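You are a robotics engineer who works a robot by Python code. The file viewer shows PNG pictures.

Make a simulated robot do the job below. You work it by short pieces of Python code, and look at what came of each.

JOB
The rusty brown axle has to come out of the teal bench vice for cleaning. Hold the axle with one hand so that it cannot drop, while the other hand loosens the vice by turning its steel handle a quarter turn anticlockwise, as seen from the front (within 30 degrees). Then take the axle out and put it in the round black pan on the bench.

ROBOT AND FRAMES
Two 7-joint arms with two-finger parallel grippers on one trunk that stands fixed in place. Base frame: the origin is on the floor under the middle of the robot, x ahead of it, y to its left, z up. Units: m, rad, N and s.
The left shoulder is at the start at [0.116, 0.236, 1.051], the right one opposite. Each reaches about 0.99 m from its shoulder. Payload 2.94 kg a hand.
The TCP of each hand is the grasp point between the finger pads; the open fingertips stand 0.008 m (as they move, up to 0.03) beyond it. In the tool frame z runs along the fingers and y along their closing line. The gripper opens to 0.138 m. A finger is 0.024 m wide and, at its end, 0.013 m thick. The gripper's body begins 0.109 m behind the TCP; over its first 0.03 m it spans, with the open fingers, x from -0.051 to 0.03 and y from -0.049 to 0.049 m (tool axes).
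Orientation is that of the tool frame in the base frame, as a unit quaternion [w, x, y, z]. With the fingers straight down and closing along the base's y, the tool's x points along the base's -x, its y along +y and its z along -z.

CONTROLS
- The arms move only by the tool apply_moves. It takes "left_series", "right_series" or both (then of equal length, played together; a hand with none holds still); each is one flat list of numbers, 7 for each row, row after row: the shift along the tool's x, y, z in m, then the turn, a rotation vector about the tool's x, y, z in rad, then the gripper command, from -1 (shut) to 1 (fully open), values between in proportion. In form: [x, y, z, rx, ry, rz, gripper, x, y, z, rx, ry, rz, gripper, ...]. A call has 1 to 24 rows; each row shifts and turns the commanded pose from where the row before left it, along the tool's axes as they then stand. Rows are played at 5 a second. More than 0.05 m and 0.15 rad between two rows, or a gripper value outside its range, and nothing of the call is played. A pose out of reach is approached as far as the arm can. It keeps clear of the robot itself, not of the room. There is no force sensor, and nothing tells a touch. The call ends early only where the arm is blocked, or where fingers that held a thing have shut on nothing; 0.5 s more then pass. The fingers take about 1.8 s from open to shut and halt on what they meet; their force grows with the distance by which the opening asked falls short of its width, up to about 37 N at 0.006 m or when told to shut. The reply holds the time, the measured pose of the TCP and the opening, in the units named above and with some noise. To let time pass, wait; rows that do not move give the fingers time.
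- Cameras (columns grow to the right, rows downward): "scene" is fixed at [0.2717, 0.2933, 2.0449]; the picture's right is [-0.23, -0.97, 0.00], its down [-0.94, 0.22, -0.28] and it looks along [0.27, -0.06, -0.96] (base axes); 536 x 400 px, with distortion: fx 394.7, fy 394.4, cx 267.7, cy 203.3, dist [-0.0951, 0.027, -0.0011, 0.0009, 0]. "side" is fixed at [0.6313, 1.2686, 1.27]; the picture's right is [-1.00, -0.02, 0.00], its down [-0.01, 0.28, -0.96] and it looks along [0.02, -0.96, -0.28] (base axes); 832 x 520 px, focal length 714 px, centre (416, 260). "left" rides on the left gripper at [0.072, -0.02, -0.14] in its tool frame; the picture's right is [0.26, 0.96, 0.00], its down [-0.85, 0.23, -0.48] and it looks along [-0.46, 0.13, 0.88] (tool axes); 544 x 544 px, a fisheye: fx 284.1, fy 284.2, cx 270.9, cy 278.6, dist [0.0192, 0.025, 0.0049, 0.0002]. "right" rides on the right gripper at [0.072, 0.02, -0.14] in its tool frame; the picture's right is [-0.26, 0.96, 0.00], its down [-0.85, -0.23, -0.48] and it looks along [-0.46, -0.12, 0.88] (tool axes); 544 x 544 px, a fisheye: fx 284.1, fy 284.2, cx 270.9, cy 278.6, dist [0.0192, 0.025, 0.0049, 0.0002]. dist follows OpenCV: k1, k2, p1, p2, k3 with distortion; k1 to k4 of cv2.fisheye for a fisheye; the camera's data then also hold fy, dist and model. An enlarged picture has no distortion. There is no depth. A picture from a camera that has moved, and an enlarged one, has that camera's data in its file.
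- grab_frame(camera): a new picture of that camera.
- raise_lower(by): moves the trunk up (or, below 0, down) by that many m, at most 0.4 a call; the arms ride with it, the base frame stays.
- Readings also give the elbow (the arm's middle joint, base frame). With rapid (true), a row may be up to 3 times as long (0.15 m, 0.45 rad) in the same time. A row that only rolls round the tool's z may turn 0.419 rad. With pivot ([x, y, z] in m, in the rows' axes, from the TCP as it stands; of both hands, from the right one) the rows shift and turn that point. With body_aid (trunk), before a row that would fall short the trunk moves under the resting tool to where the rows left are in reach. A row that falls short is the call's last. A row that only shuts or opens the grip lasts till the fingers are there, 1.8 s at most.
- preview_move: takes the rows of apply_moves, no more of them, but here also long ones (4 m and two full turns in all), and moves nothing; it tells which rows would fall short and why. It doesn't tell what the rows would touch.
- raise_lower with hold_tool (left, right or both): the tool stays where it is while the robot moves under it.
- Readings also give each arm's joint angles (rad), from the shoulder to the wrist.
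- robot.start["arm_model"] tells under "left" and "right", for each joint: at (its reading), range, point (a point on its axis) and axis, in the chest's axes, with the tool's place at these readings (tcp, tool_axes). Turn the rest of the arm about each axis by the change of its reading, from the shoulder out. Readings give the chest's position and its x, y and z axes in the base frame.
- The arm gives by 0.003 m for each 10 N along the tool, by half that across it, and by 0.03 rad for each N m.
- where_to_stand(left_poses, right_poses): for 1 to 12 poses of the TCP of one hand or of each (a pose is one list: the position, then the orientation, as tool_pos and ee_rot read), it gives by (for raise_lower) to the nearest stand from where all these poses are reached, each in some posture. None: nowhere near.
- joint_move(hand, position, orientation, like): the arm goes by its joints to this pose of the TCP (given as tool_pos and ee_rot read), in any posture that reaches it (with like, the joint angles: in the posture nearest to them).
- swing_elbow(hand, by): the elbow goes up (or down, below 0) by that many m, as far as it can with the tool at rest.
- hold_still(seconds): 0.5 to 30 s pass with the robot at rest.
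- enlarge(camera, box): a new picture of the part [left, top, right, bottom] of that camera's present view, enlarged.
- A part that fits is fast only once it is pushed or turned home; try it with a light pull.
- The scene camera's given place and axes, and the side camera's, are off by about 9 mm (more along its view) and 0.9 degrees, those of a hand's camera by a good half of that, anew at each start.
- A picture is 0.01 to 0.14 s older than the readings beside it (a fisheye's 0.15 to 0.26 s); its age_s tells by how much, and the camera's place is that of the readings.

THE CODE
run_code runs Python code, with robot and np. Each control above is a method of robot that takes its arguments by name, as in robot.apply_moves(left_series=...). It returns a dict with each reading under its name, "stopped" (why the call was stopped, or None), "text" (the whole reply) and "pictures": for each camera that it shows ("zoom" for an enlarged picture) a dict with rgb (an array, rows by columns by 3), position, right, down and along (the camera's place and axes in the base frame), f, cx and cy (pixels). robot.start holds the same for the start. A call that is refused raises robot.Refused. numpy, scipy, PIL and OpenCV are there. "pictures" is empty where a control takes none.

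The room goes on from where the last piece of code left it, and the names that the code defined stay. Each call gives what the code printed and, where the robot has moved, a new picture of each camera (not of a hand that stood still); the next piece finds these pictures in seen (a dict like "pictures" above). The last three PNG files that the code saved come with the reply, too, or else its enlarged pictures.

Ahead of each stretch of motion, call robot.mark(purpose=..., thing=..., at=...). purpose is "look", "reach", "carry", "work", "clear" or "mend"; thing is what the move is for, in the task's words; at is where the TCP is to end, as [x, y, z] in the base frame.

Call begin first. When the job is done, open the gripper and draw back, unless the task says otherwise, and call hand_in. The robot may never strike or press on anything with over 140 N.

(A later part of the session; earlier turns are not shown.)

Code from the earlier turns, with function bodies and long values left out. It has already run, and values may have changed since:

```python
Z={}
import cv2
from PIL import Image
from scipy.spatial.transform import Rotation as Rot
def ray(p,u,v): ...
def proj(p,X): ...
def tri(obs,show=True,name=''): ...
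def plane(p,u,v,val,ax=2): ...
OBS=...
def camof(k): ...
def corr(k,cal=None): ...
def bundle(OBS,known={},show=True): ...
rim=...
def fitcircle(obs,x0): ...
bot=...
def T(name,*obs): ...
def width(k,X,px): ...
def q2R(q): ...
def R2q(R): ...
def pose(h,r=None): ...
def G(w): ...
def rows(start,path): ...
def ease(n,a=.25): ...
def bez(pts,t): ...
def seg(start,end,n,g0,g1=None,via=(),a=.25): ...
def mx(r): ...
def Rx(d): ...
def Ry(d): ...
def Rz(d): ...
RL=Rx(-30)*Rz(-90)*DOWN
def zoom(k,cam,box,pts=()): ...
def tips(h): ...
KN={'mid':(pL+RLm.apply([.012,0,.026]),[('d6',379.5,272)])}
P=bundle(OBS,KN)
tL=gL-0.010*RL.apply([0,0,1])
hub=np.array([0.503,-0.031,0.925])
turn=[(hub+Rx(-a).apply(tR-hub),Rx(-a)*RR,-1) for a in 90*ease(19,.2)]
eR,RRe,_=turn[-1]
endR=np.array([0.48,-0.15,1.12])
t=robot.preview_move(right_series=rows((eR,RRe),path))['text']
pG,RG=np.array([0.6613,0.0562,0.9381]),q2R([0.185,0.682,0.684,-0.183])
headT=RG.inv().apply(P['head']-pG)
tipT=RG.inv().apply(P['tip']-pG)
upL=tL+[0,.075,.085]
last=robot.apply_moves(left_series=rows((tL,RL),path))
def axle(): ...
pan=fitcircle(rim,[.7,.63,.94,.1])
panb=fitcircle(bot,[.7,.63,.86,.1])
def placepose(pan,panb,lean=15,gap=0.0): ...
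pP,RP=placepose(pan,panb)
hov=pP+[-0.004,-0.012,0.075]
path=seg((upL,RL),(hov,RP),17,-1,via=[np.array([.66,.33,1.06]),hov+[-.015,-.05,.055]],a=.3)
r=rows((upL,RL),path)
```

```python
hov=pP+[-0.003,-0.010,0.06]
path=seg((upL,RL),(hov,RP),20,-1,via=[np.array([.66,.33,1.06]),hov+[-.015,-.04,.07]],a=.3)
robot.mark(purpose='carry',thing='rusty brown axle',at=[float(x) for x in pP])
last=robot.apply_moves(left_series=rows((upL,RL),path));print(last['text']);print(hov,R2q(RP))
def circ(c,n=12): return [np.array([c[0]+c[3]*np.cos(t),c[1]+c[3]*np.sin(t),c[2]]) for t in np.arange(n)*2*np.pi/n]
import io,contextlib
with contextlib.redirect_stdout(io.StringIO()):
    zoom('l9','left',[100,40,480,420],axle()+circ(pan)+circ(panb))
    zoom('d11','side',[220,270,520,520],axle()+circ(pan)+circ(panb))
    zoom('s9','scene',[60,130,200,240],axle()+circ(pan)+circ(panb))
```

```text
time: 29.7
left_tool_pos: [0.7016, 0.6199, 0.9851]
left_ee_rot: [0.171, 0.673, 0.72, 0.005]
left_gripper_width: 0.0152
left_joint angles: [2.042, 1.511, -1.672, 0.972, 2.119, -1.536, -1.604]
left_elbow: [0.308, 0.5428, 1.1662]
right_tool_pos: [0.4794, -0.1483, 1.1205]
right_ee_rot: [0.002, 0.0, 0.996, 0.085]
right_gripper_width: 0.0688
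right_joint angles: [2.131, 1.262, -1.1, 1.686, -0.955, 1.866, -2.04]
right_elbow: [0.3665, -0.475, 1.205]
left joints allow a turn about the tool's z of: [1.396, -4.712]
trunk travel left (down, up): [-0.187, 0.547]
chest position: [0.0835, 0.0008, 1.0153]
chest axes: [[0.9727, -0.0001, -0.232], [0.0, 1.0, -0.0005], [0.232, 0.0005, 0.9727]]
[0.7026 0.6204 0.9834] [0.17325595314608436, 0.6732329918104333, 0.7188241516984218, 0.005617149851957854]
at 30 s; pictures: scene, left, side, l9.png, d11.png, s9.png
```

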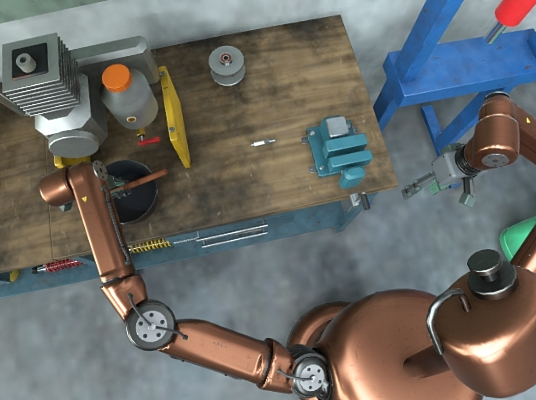

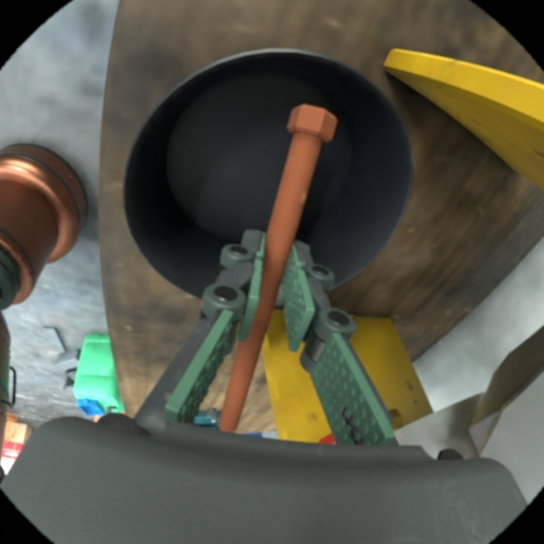

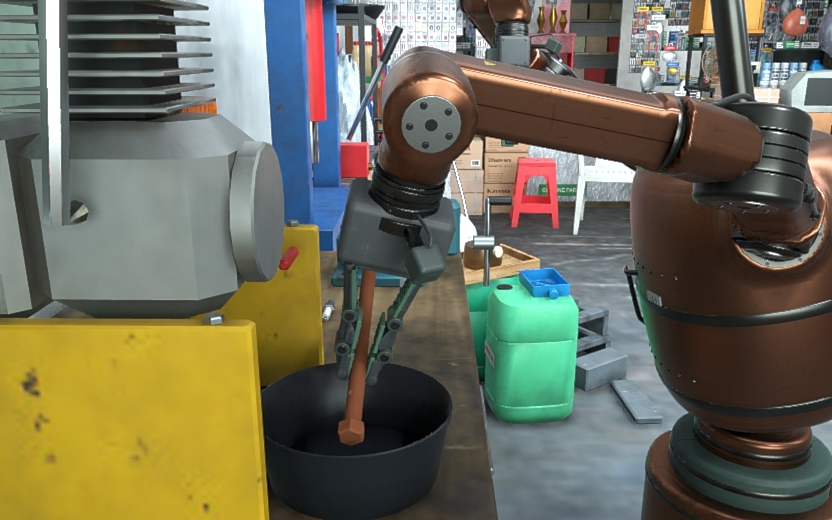

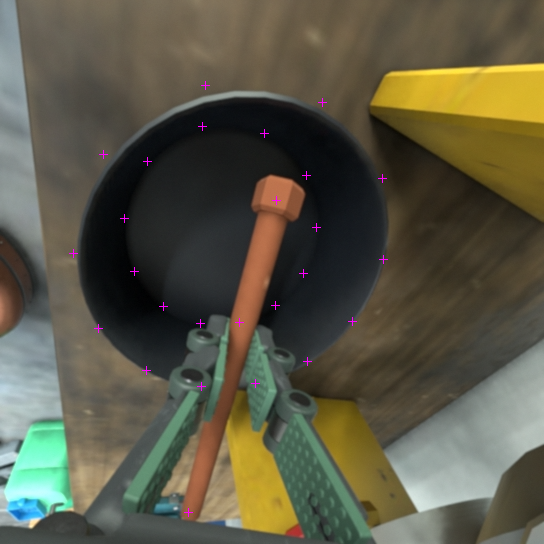

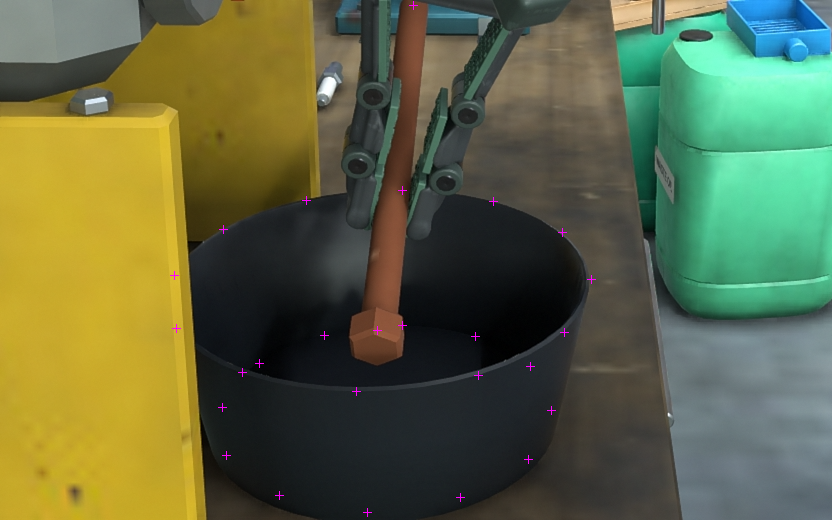

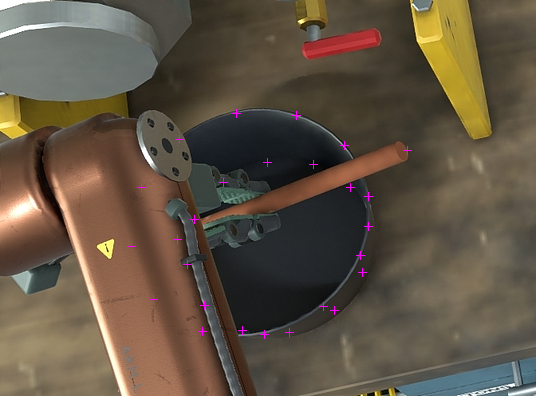

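```python
hd,tp=axle()
KN['hd']=(hd+0.001*(hd-tp)/.228,[('d11',377,334),('l9',278.5,197)])
KN['tp']=(tp,[('s9',403,152)])
OBS['y2bot']=[('l9',371,106),('s8',133,210)]
OBS['y1bot']=[('s8',476,138),('l3',115,106)]
P2=bundle(OBS,KN)
rim2=dict(rim);rim2['l9']=[(240,94),(170,109),(110,162),(80,250),(100,325),(150,370),(305,112),(360,160),(388,230),(372,295),(330,350)]
rim2['d11']=[(365,387),(250,374),(500,366),(586,280),(450,194),(300,200)]
bot2=dict(bot);bot2['l9']=[(127,225),(150,165),(210,131),(262,138),(140,280),(180,314),(314,230),(300,280)]
pan2=fitcircle(rim2,pan);panb2=fitcircle(bot2,panb)
fitcircle({k:rim2[k] for k in('l9','d11','d2')},pan);fitcircle({k:bot2[k] for k in('l9','d2')},panb)
im=np.clip(255*(Z['l9']['rgb']/90.)**1.0,0,255).astype(np.uint8)
im=cv2.resize(im,None,fx=2,fy=2)
for X in circ(pan2,24)+circ(panb2,24):
    u=2*proj(corr('l9'),X);cv2.circle(im,(int(u[0]),int(u[1])),2,(255,0,0),-1)
Image.fromarray(im).save('panfit.png')
print(placepose(pan2,panb2)[0],pP)
```

```text
{'scene': array([-0.0002, -0.0012,  0.0059, -0.0027, -0.0014, -0.0063]), 'side': array([-0.0012, -0.001 , -0.0012,  0.0045, -0.0006,  0.0023]), 'right': array([-0.0025, -0.002 ,  0.0055,  0.0016, -0.004 , -0.0007]), 'left': array([-0.0004,  0.0019,  0.0029, -0.004 ,  0.0031,  0.0018])} 11.6144871059131
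head [0.6609 0.1141 0.8765] res mm [np.float64(0.3), np.float64(0.2), np.float64(0.6), np.float64(1.9), np.float64(0.9)]
tip [ 0.6613 -0.0668  1.0157] res mm [np.float64(0.5), np.float64(0.2), np.float64(0.4), np.float64(0.4)]
hub [ 0.5344 -0.0319  0.9258] res mm [np.float64(0.2), np.float64(0.4), np.float64(0.4), np.float64(0.4), np.float64(0.4)]
barL [0.5281 0.0539 0.9258] res mm [np.float64(1.7), np.float64(0.6), np.float64(1.1), np.float64(0.3), np.float64(0.8)]
knobtip [ 0.4861 -0.1105  0.9265] res mm [np.float64(1.1), np.float64(0.9), np.float64(0.8), np.float64(0.5), np.float64(1.3)]
corner [ 0.5697 -0.1973  0.8613] res mm [np.float64(0.7), np.float64(1.3), np.float64(1.6), np.float64(1.1)]
bolt [0.79   0.03   0.8858] res mm [np.float64(1.8), np.float64(0.8), np.float64(0.4), np.float64(0.7)]
farcorner [ 1.2466 -0.2003  0.8608] res mm [np.float64(0.5), np.float64(0.5)]
presscorner [ 0.8594 -0.3102  0.8799] res mm [np.float64(1.5), np.float64(1.8), np.float64(0.3)]
clipR [ 0.7796 -0.1172  0.8679] res mm [np.float64(0.4), np.float64(0.4)]
boltR [ 0.7902 -0.0914  0.887 ] res mm [np.float64(0.3), np.float64(0.3)]
clipL [0.7808 0.0572 0.8658] res mm [np.float64(0.6), np.float64(0.2), np.float64(0.3)]
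plugtip [0.8022 0.2304 0.8693] res mm [np.float64(0.1), np.float64(0.1)]
ybolt [0.7971 0.4409 1.076 ] res mm [np.float64(0.1), np.float64(0.1)]
y2bot [0.7641 0.7498 0.8806] res mm [np.float64(0.6), np.float64(0.6)]
y1bot [0.7834 0.451  0.8389] res mm [np.float64(2.3), np.float64(2.3)]
[0.7099 0.6324 0.9378 0.099 ] [-0.6  0.2 -1.4 -2.1  0.5  0.1 -0.1 -0.3  0.9  0.1  0.3 -0.4  2.3  1.1  1.  -1.7 -2.4 -1.3  2.3  3.2  1.8  2.4  0.9  1.5  0.6  1.1 -0.1 -3.6  0.6
  1.1  1.2  0.9  1.4  1.8  1.9  1.7 -0.3  0.7 -1.7 -0.7 -1.3 -2.  -2.1 -2.9 -3.6 -4.3  0.1  1.5  4.3 -2.2 -0.4  0.  -1.3 -1.1  0.6]
[0.7094 0.6337 0.8677 0.0796] [ 1.3  3.   0.4 -0.3  1.7  3.2 -0.   0.5 -0.1 -1.  -3.  -0.1  0.3 -1.8  2.1  0.5  0.4 -0.3 -0.4 -1.2 -1.3 -0.  -2.5 -2.1  0.9]
[0.7108 0.6311 0.9372 0.0988] [ 0.   1.1  0.3 -0.7 -1.3 -2.7 -2.  -2.9  0.9  1.8  4.1 -1.8 -0.3  0.9 -0.1 -0.5  0.6 -0.2  0.3 -1.6 -2.4  1.2  1.2  1.1  0.8  1.7  0.5  0.4 -0.5]
[0.7089 0.6341 0.8688 0.0783] [ 0.4  0.3 -0.3 -0.4  0.8 -1.6 -1.   2.  -0.2  0.3  0.1 -0.4]
slope 21.10107066695403 axis [ 0.001  -0.9329  0.36  ] tool z [ 0.2566 -0.224  -0.9402]
[0.7065 0.6272 0.9241] [0.7056 0.6304 0.9234]
at 30 s; pictures: panfit.png
```

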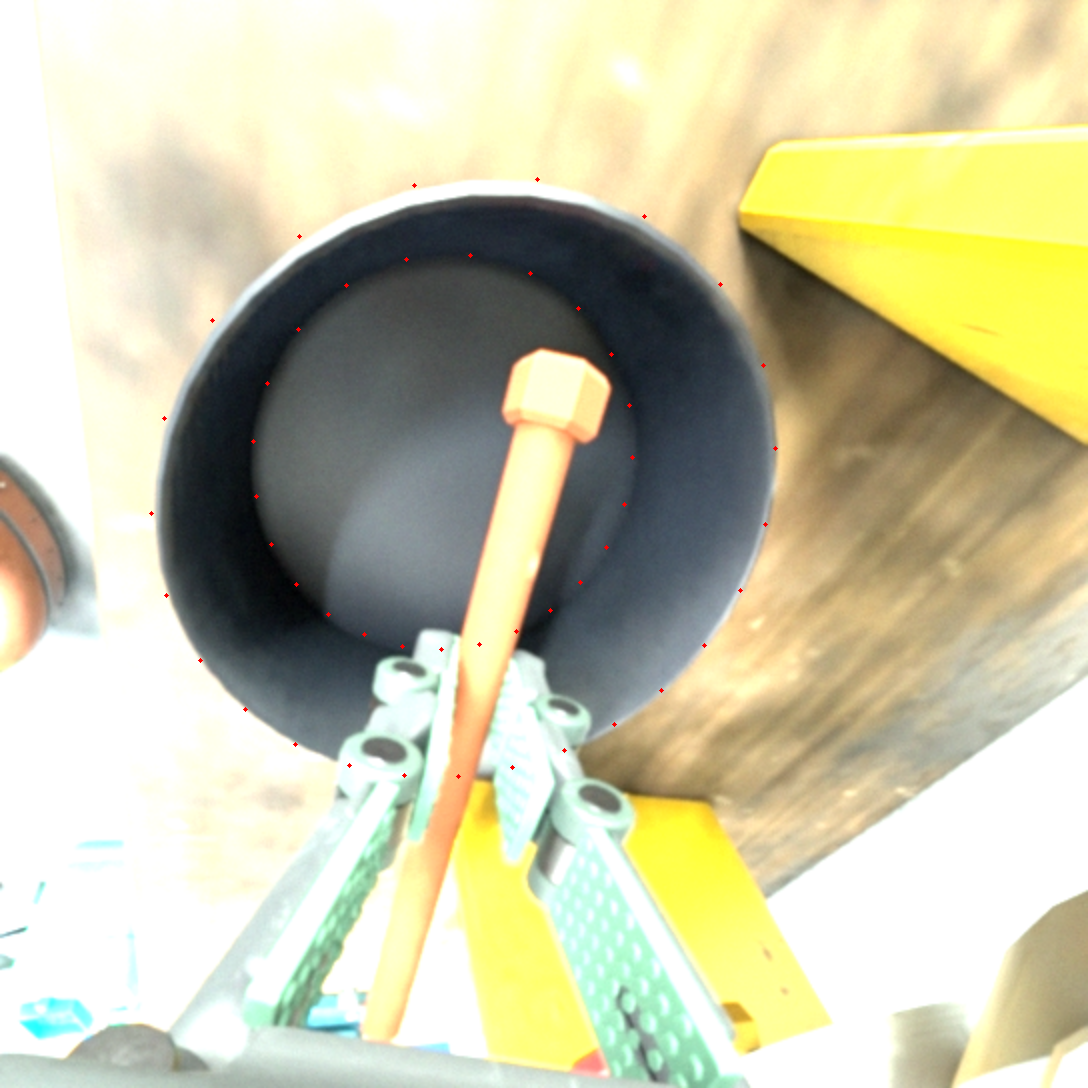

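```python
pP=np.array([0.7068,0.6262,0.9228])
st=(pose('left')[0],RP)
path=seg(st,(pP,RP),8,-1,a=.45)
robot.mark(purpose='carry',thing='rusty brown axle',at=[float(x) for x in pP])
last=robot.apply_moves(left_series=rows(st,path));print(last['text']);print(pP,axle())
zoom('l10','left',[100,40,480,420],axle())
Image.fromarray(np.clip(255*(Z['l10']['rgb']/200.)**.6,0,255).astype(np.uint8)).save('l10.png')
zoom('d12','side',[260,310,460,500],axle())
zoom('s10','scene',[60,130,200,240],axle())
```

```text
time: 31.4
left_tool_pos: [0.7042, 0.6273, 0.925]
left_ee_rot: [0.172, 0.673, 0.72, 0.004]
left_gripper_width: 0.0152
left_joint angles: [1.946, 1.527, -1.703, 1.028, 2.159, -1.412, -1.634]
left_elbow: [0.3068, 0.5503, 1.1477]
right_tool_pos: [0.4794, -0.1484, 1.1205]
right_ee_rot: [0.002, 0.0, 0.996, 0.085]
right_gripper_width: 0.0688
right_joint angles: [2.129, 1.262, -1.1, 1.688, -0.955, 1.866, -2.04]
right_elbow: [0.3665, -0.475, 1.205]
left joints allow a turn about the tool's z of: [1.396, -4.887]
trunk travel left (down, up): [-0.187, 0.547]
chest position: [0.0834, 0.0007, 1.0155]
chest axes: [[0.9727, -0.0001, -0.2319], [0.0, 1.0, -0.0004], [0.2319, 0.0004, 0.9727]]
[0.7068 0.6262 0.9228] [array([0.7074, 0.701 , 0.883 ]), array([0.7082, 0.4879, 0.9656])]
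l10 [0.7074 0.701  0.883 ] [275.6 201. ]
l10 [0.7082 0.4879 0.9656] [188.2 513.8]
d12 [0.7074 0.701  0.883 ] [386.7 498.6]
d12 [0.7082 0.4879 0.9656] [434.8  36.4]
s10 [0.7074 0.701  0.883 ] [194.9 258.2]
s10 [0.7082 0.4879 0.9656] [413.5 175. ]
at 31 s; pictures: scene, left, side, l10.png, d12.png, s10.png
```

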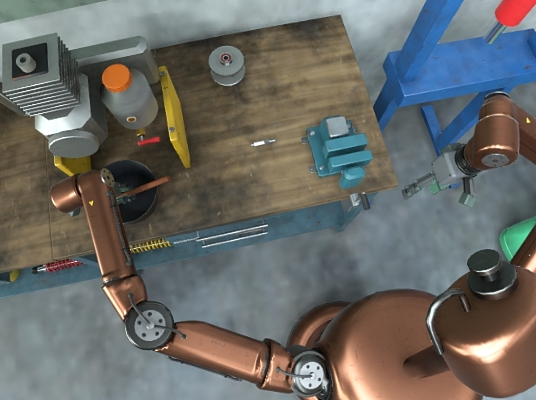

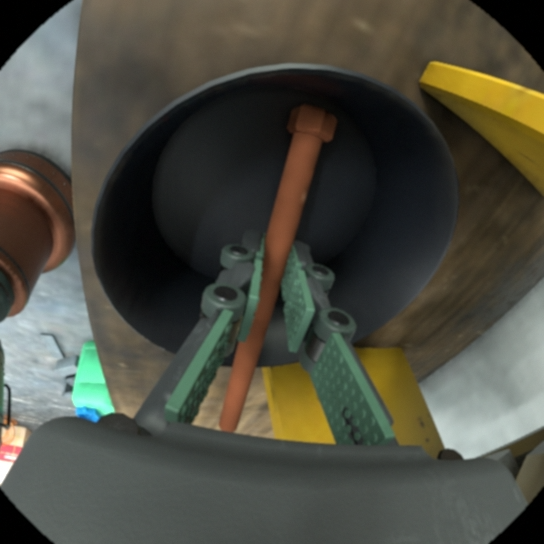

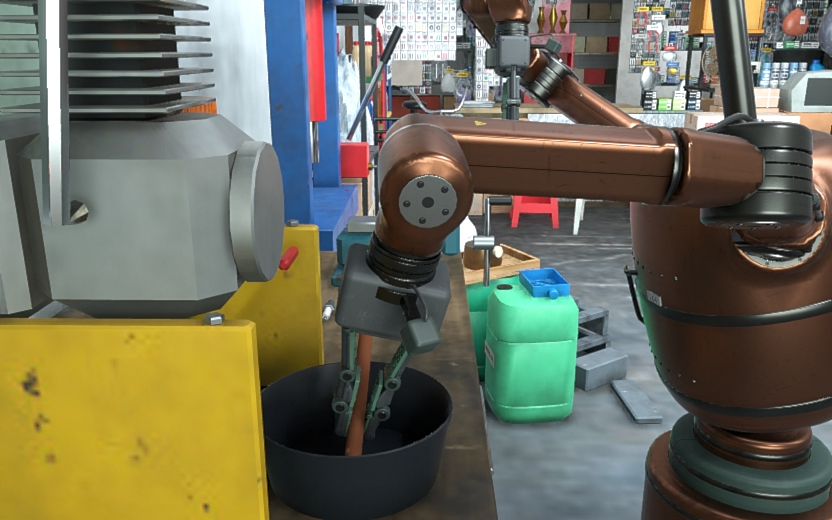

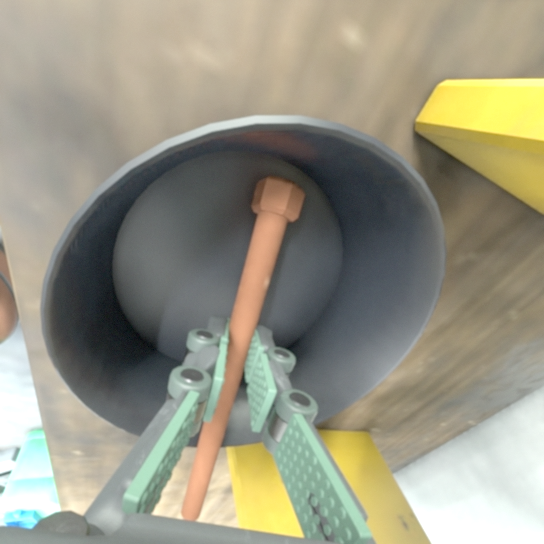

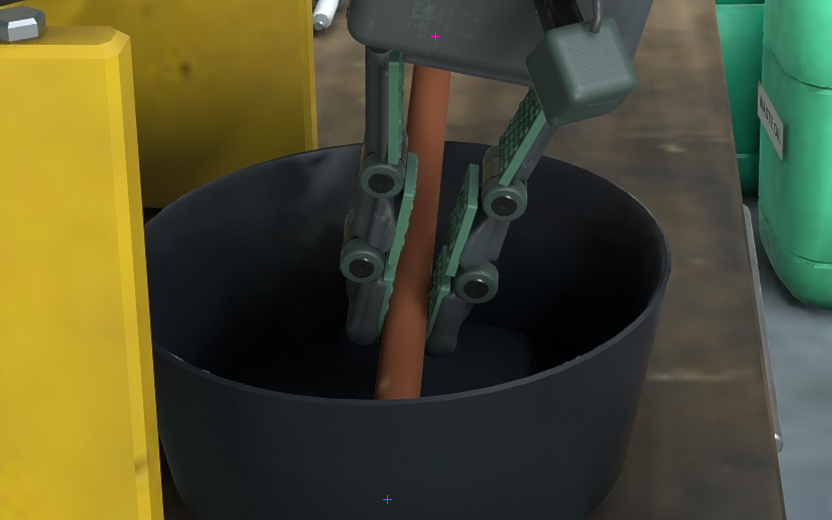

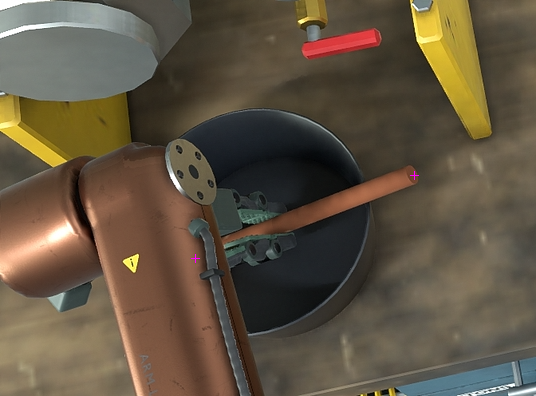

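```python
st=pose('left')
endL=np.array([0.60,0.61,1.09])
path=[(st[0],st[1],G(.022)),(st[0],st[1],G(.048))]+seg(st,(endL,st[1]),10,G(.048),G(.085),via=[st[0]-0.13*st[1].apply([0,0,1])],a=.35)
r=rows(st,path);t=robot.preview_move(left_series=r)['text'];print(t,mx(r))
if t.startswith('every'):
    robot.mark(purpose='clear',thing='rusty brown axle',at=[float(x) for x in endL])
    last=robot.apply_moves(left_series=r);print(last['text'])
    zoom('l11','left',[100,80,480,460])
    zoom('d13','side',[230,170,560,520])
    zoom('s11','scene',[60,130,200,240])
```

```text
every row is in reach (np.float64(0.03346087096725678), np.float64(8.673617379884035e-19))
time: 34.9
left_tool_pos: [0.603, 0.6076, 1.0865]
left_ee_rot: [0.173, 0.674, 0.718, 0.007]
left_gripper_width: 0.0839
left_joint angles: [2.283, 1.74, -1.604, 1.257, 2.039, -1.763, -1.422]
left_elbow: [0.222, 0.5729, 1.1779]
right_tool_pos: [0.4791, -0.1486, 1.1205]
right_ee_rot: [0.002, 0.0, 0.996, 0.085]
right_gripper_width: 0.0688
right_joint angles: [2.131, 1.262, -1.1, 1.686, -0.955, 1.866, -2.04]
right_elbow: [0.3665, -0.475, 1.205]
left joints allow a turn about the tool's z of: [1.571, -4.363]
trunk travel left (down, up): [-0.187, 0.547]
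chest position: [0.0832, 0.0005, 1.0154]
chest axes: [[0.9728, -0.0001, -0.2317], [0.0, 1.0, -0.0002], [0.2317, 0.0002, 0.9728]]
at 35 s; pictures: scene, left, side, l11.png, d13.png, s11.png
```

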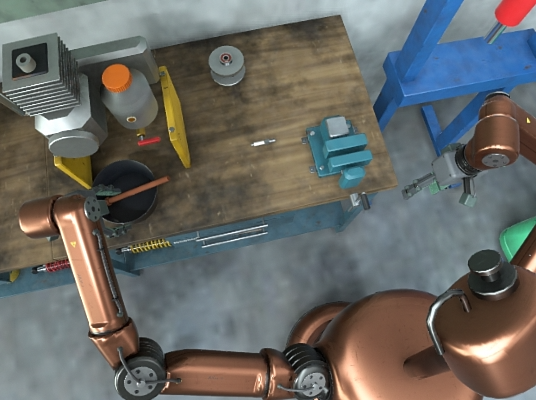

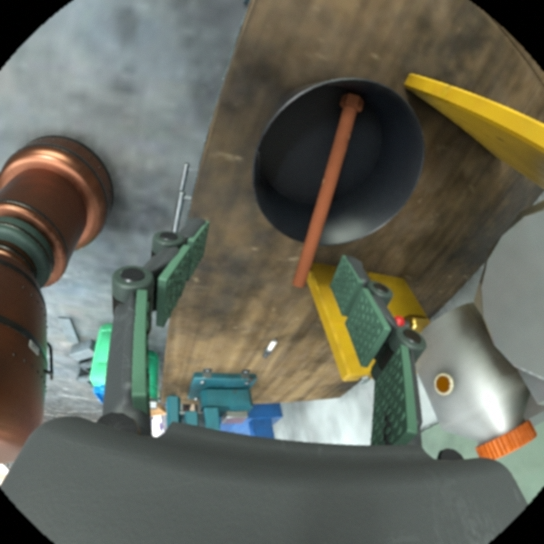

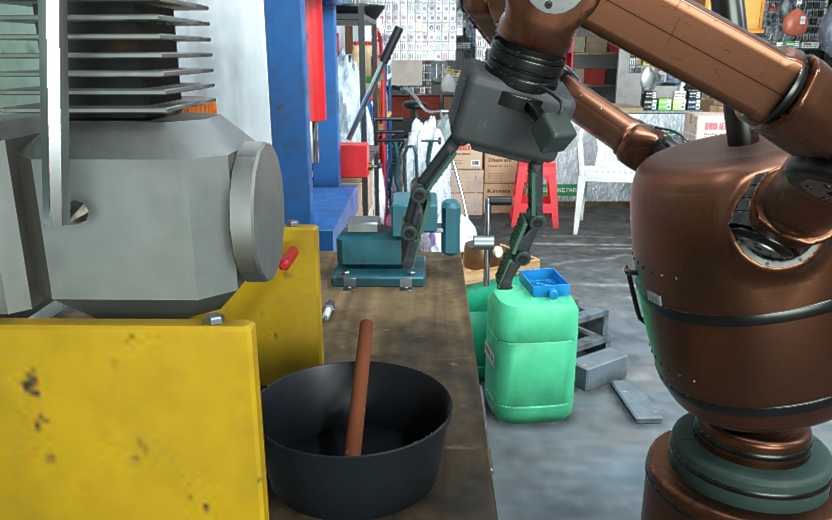

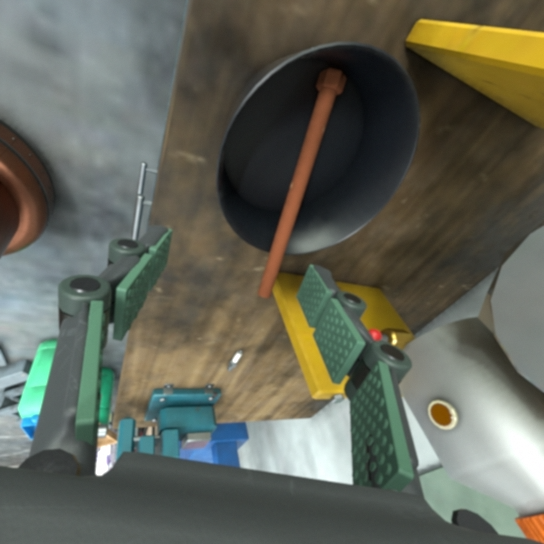

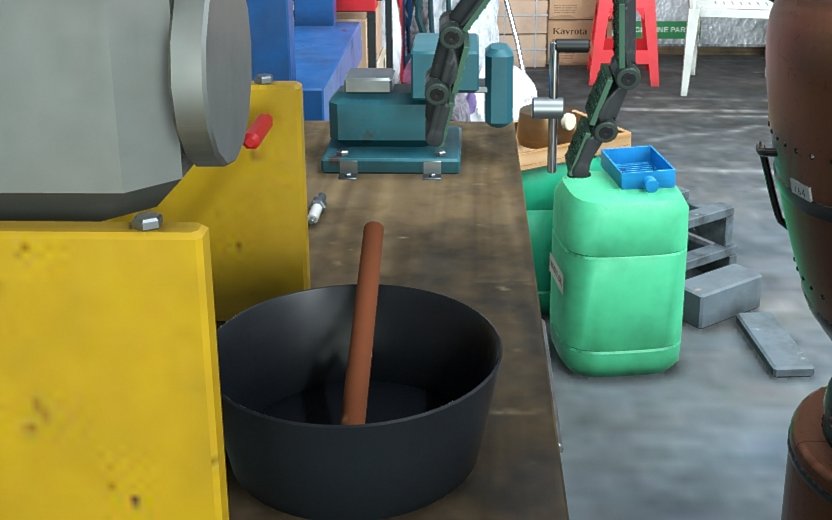

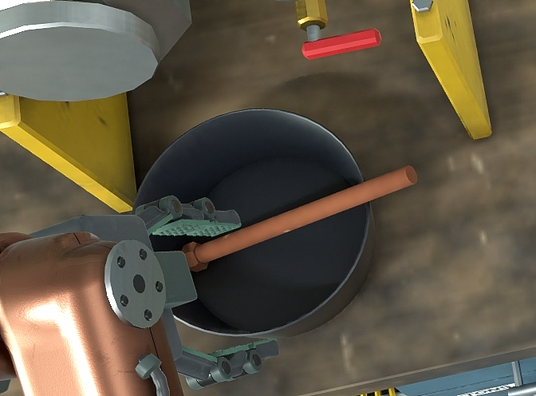

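```python
import time;time.sleep(2)
zoom('s12','scene',[60,130,200,240])
print('change',np.abs(cv2.blur(Z['s12']['rgb'],(3,3)).astype(int)-cv2.blur(Z['s11']['rgb'],(3,3)))[150:280,240:430].max())
h0=np.array([0.528,-0.0315,0.926])
zoom('r8','right',[310,175,400,250],[h0+Rx(-a).apply([-.041,-.08,0]) for a in(75,90,105)])
zoom('s13','scene',[300,130,400,225],[h0+Rx(-a).apply([-.041,-.08,0]) for a in(75,90,105)])
```

```text
change 3
r8 [ 0.487  -0.0522  1.0033] [221.2 243.7]
r8 [ 0.487  -0.0315  1.006 ] [338.2 211.4]
r8 [ 0.487  -0.0108  1.0033] [439.9 174.1]
s13 [ 0.487  -0.0522  1.0033] [363.5 321. ]
s13 [ 0.487  -0.0315  1.006 ] [334.4 326.5]
s13 [ 0.487  -0.0108  1.0033] [303.3 334.3]
at 35 s; pictures: s12.png, r8.png, s13.png
```

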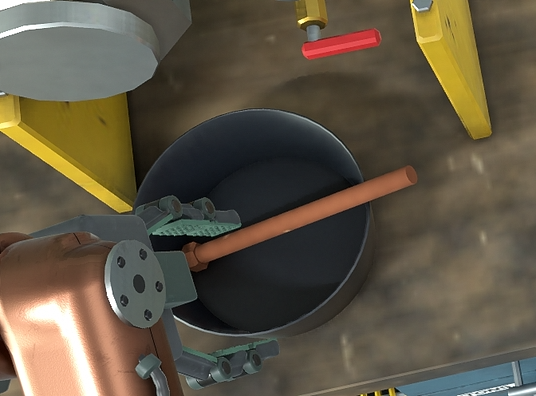

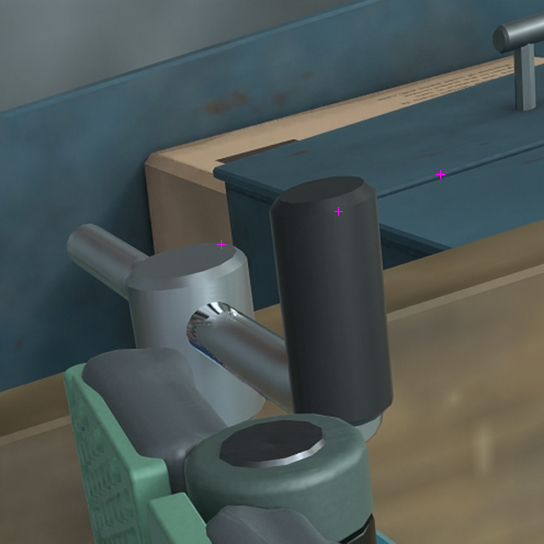

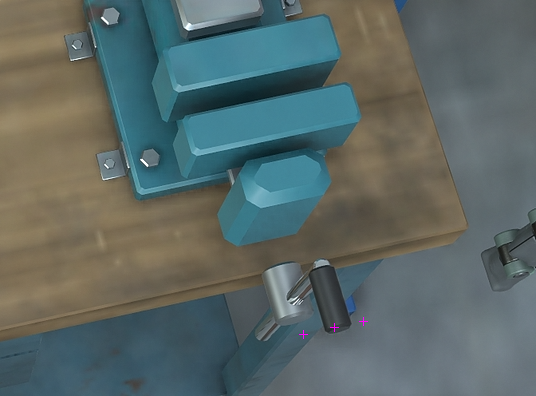

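Request:
hand_in()

```text
Handed in.
```

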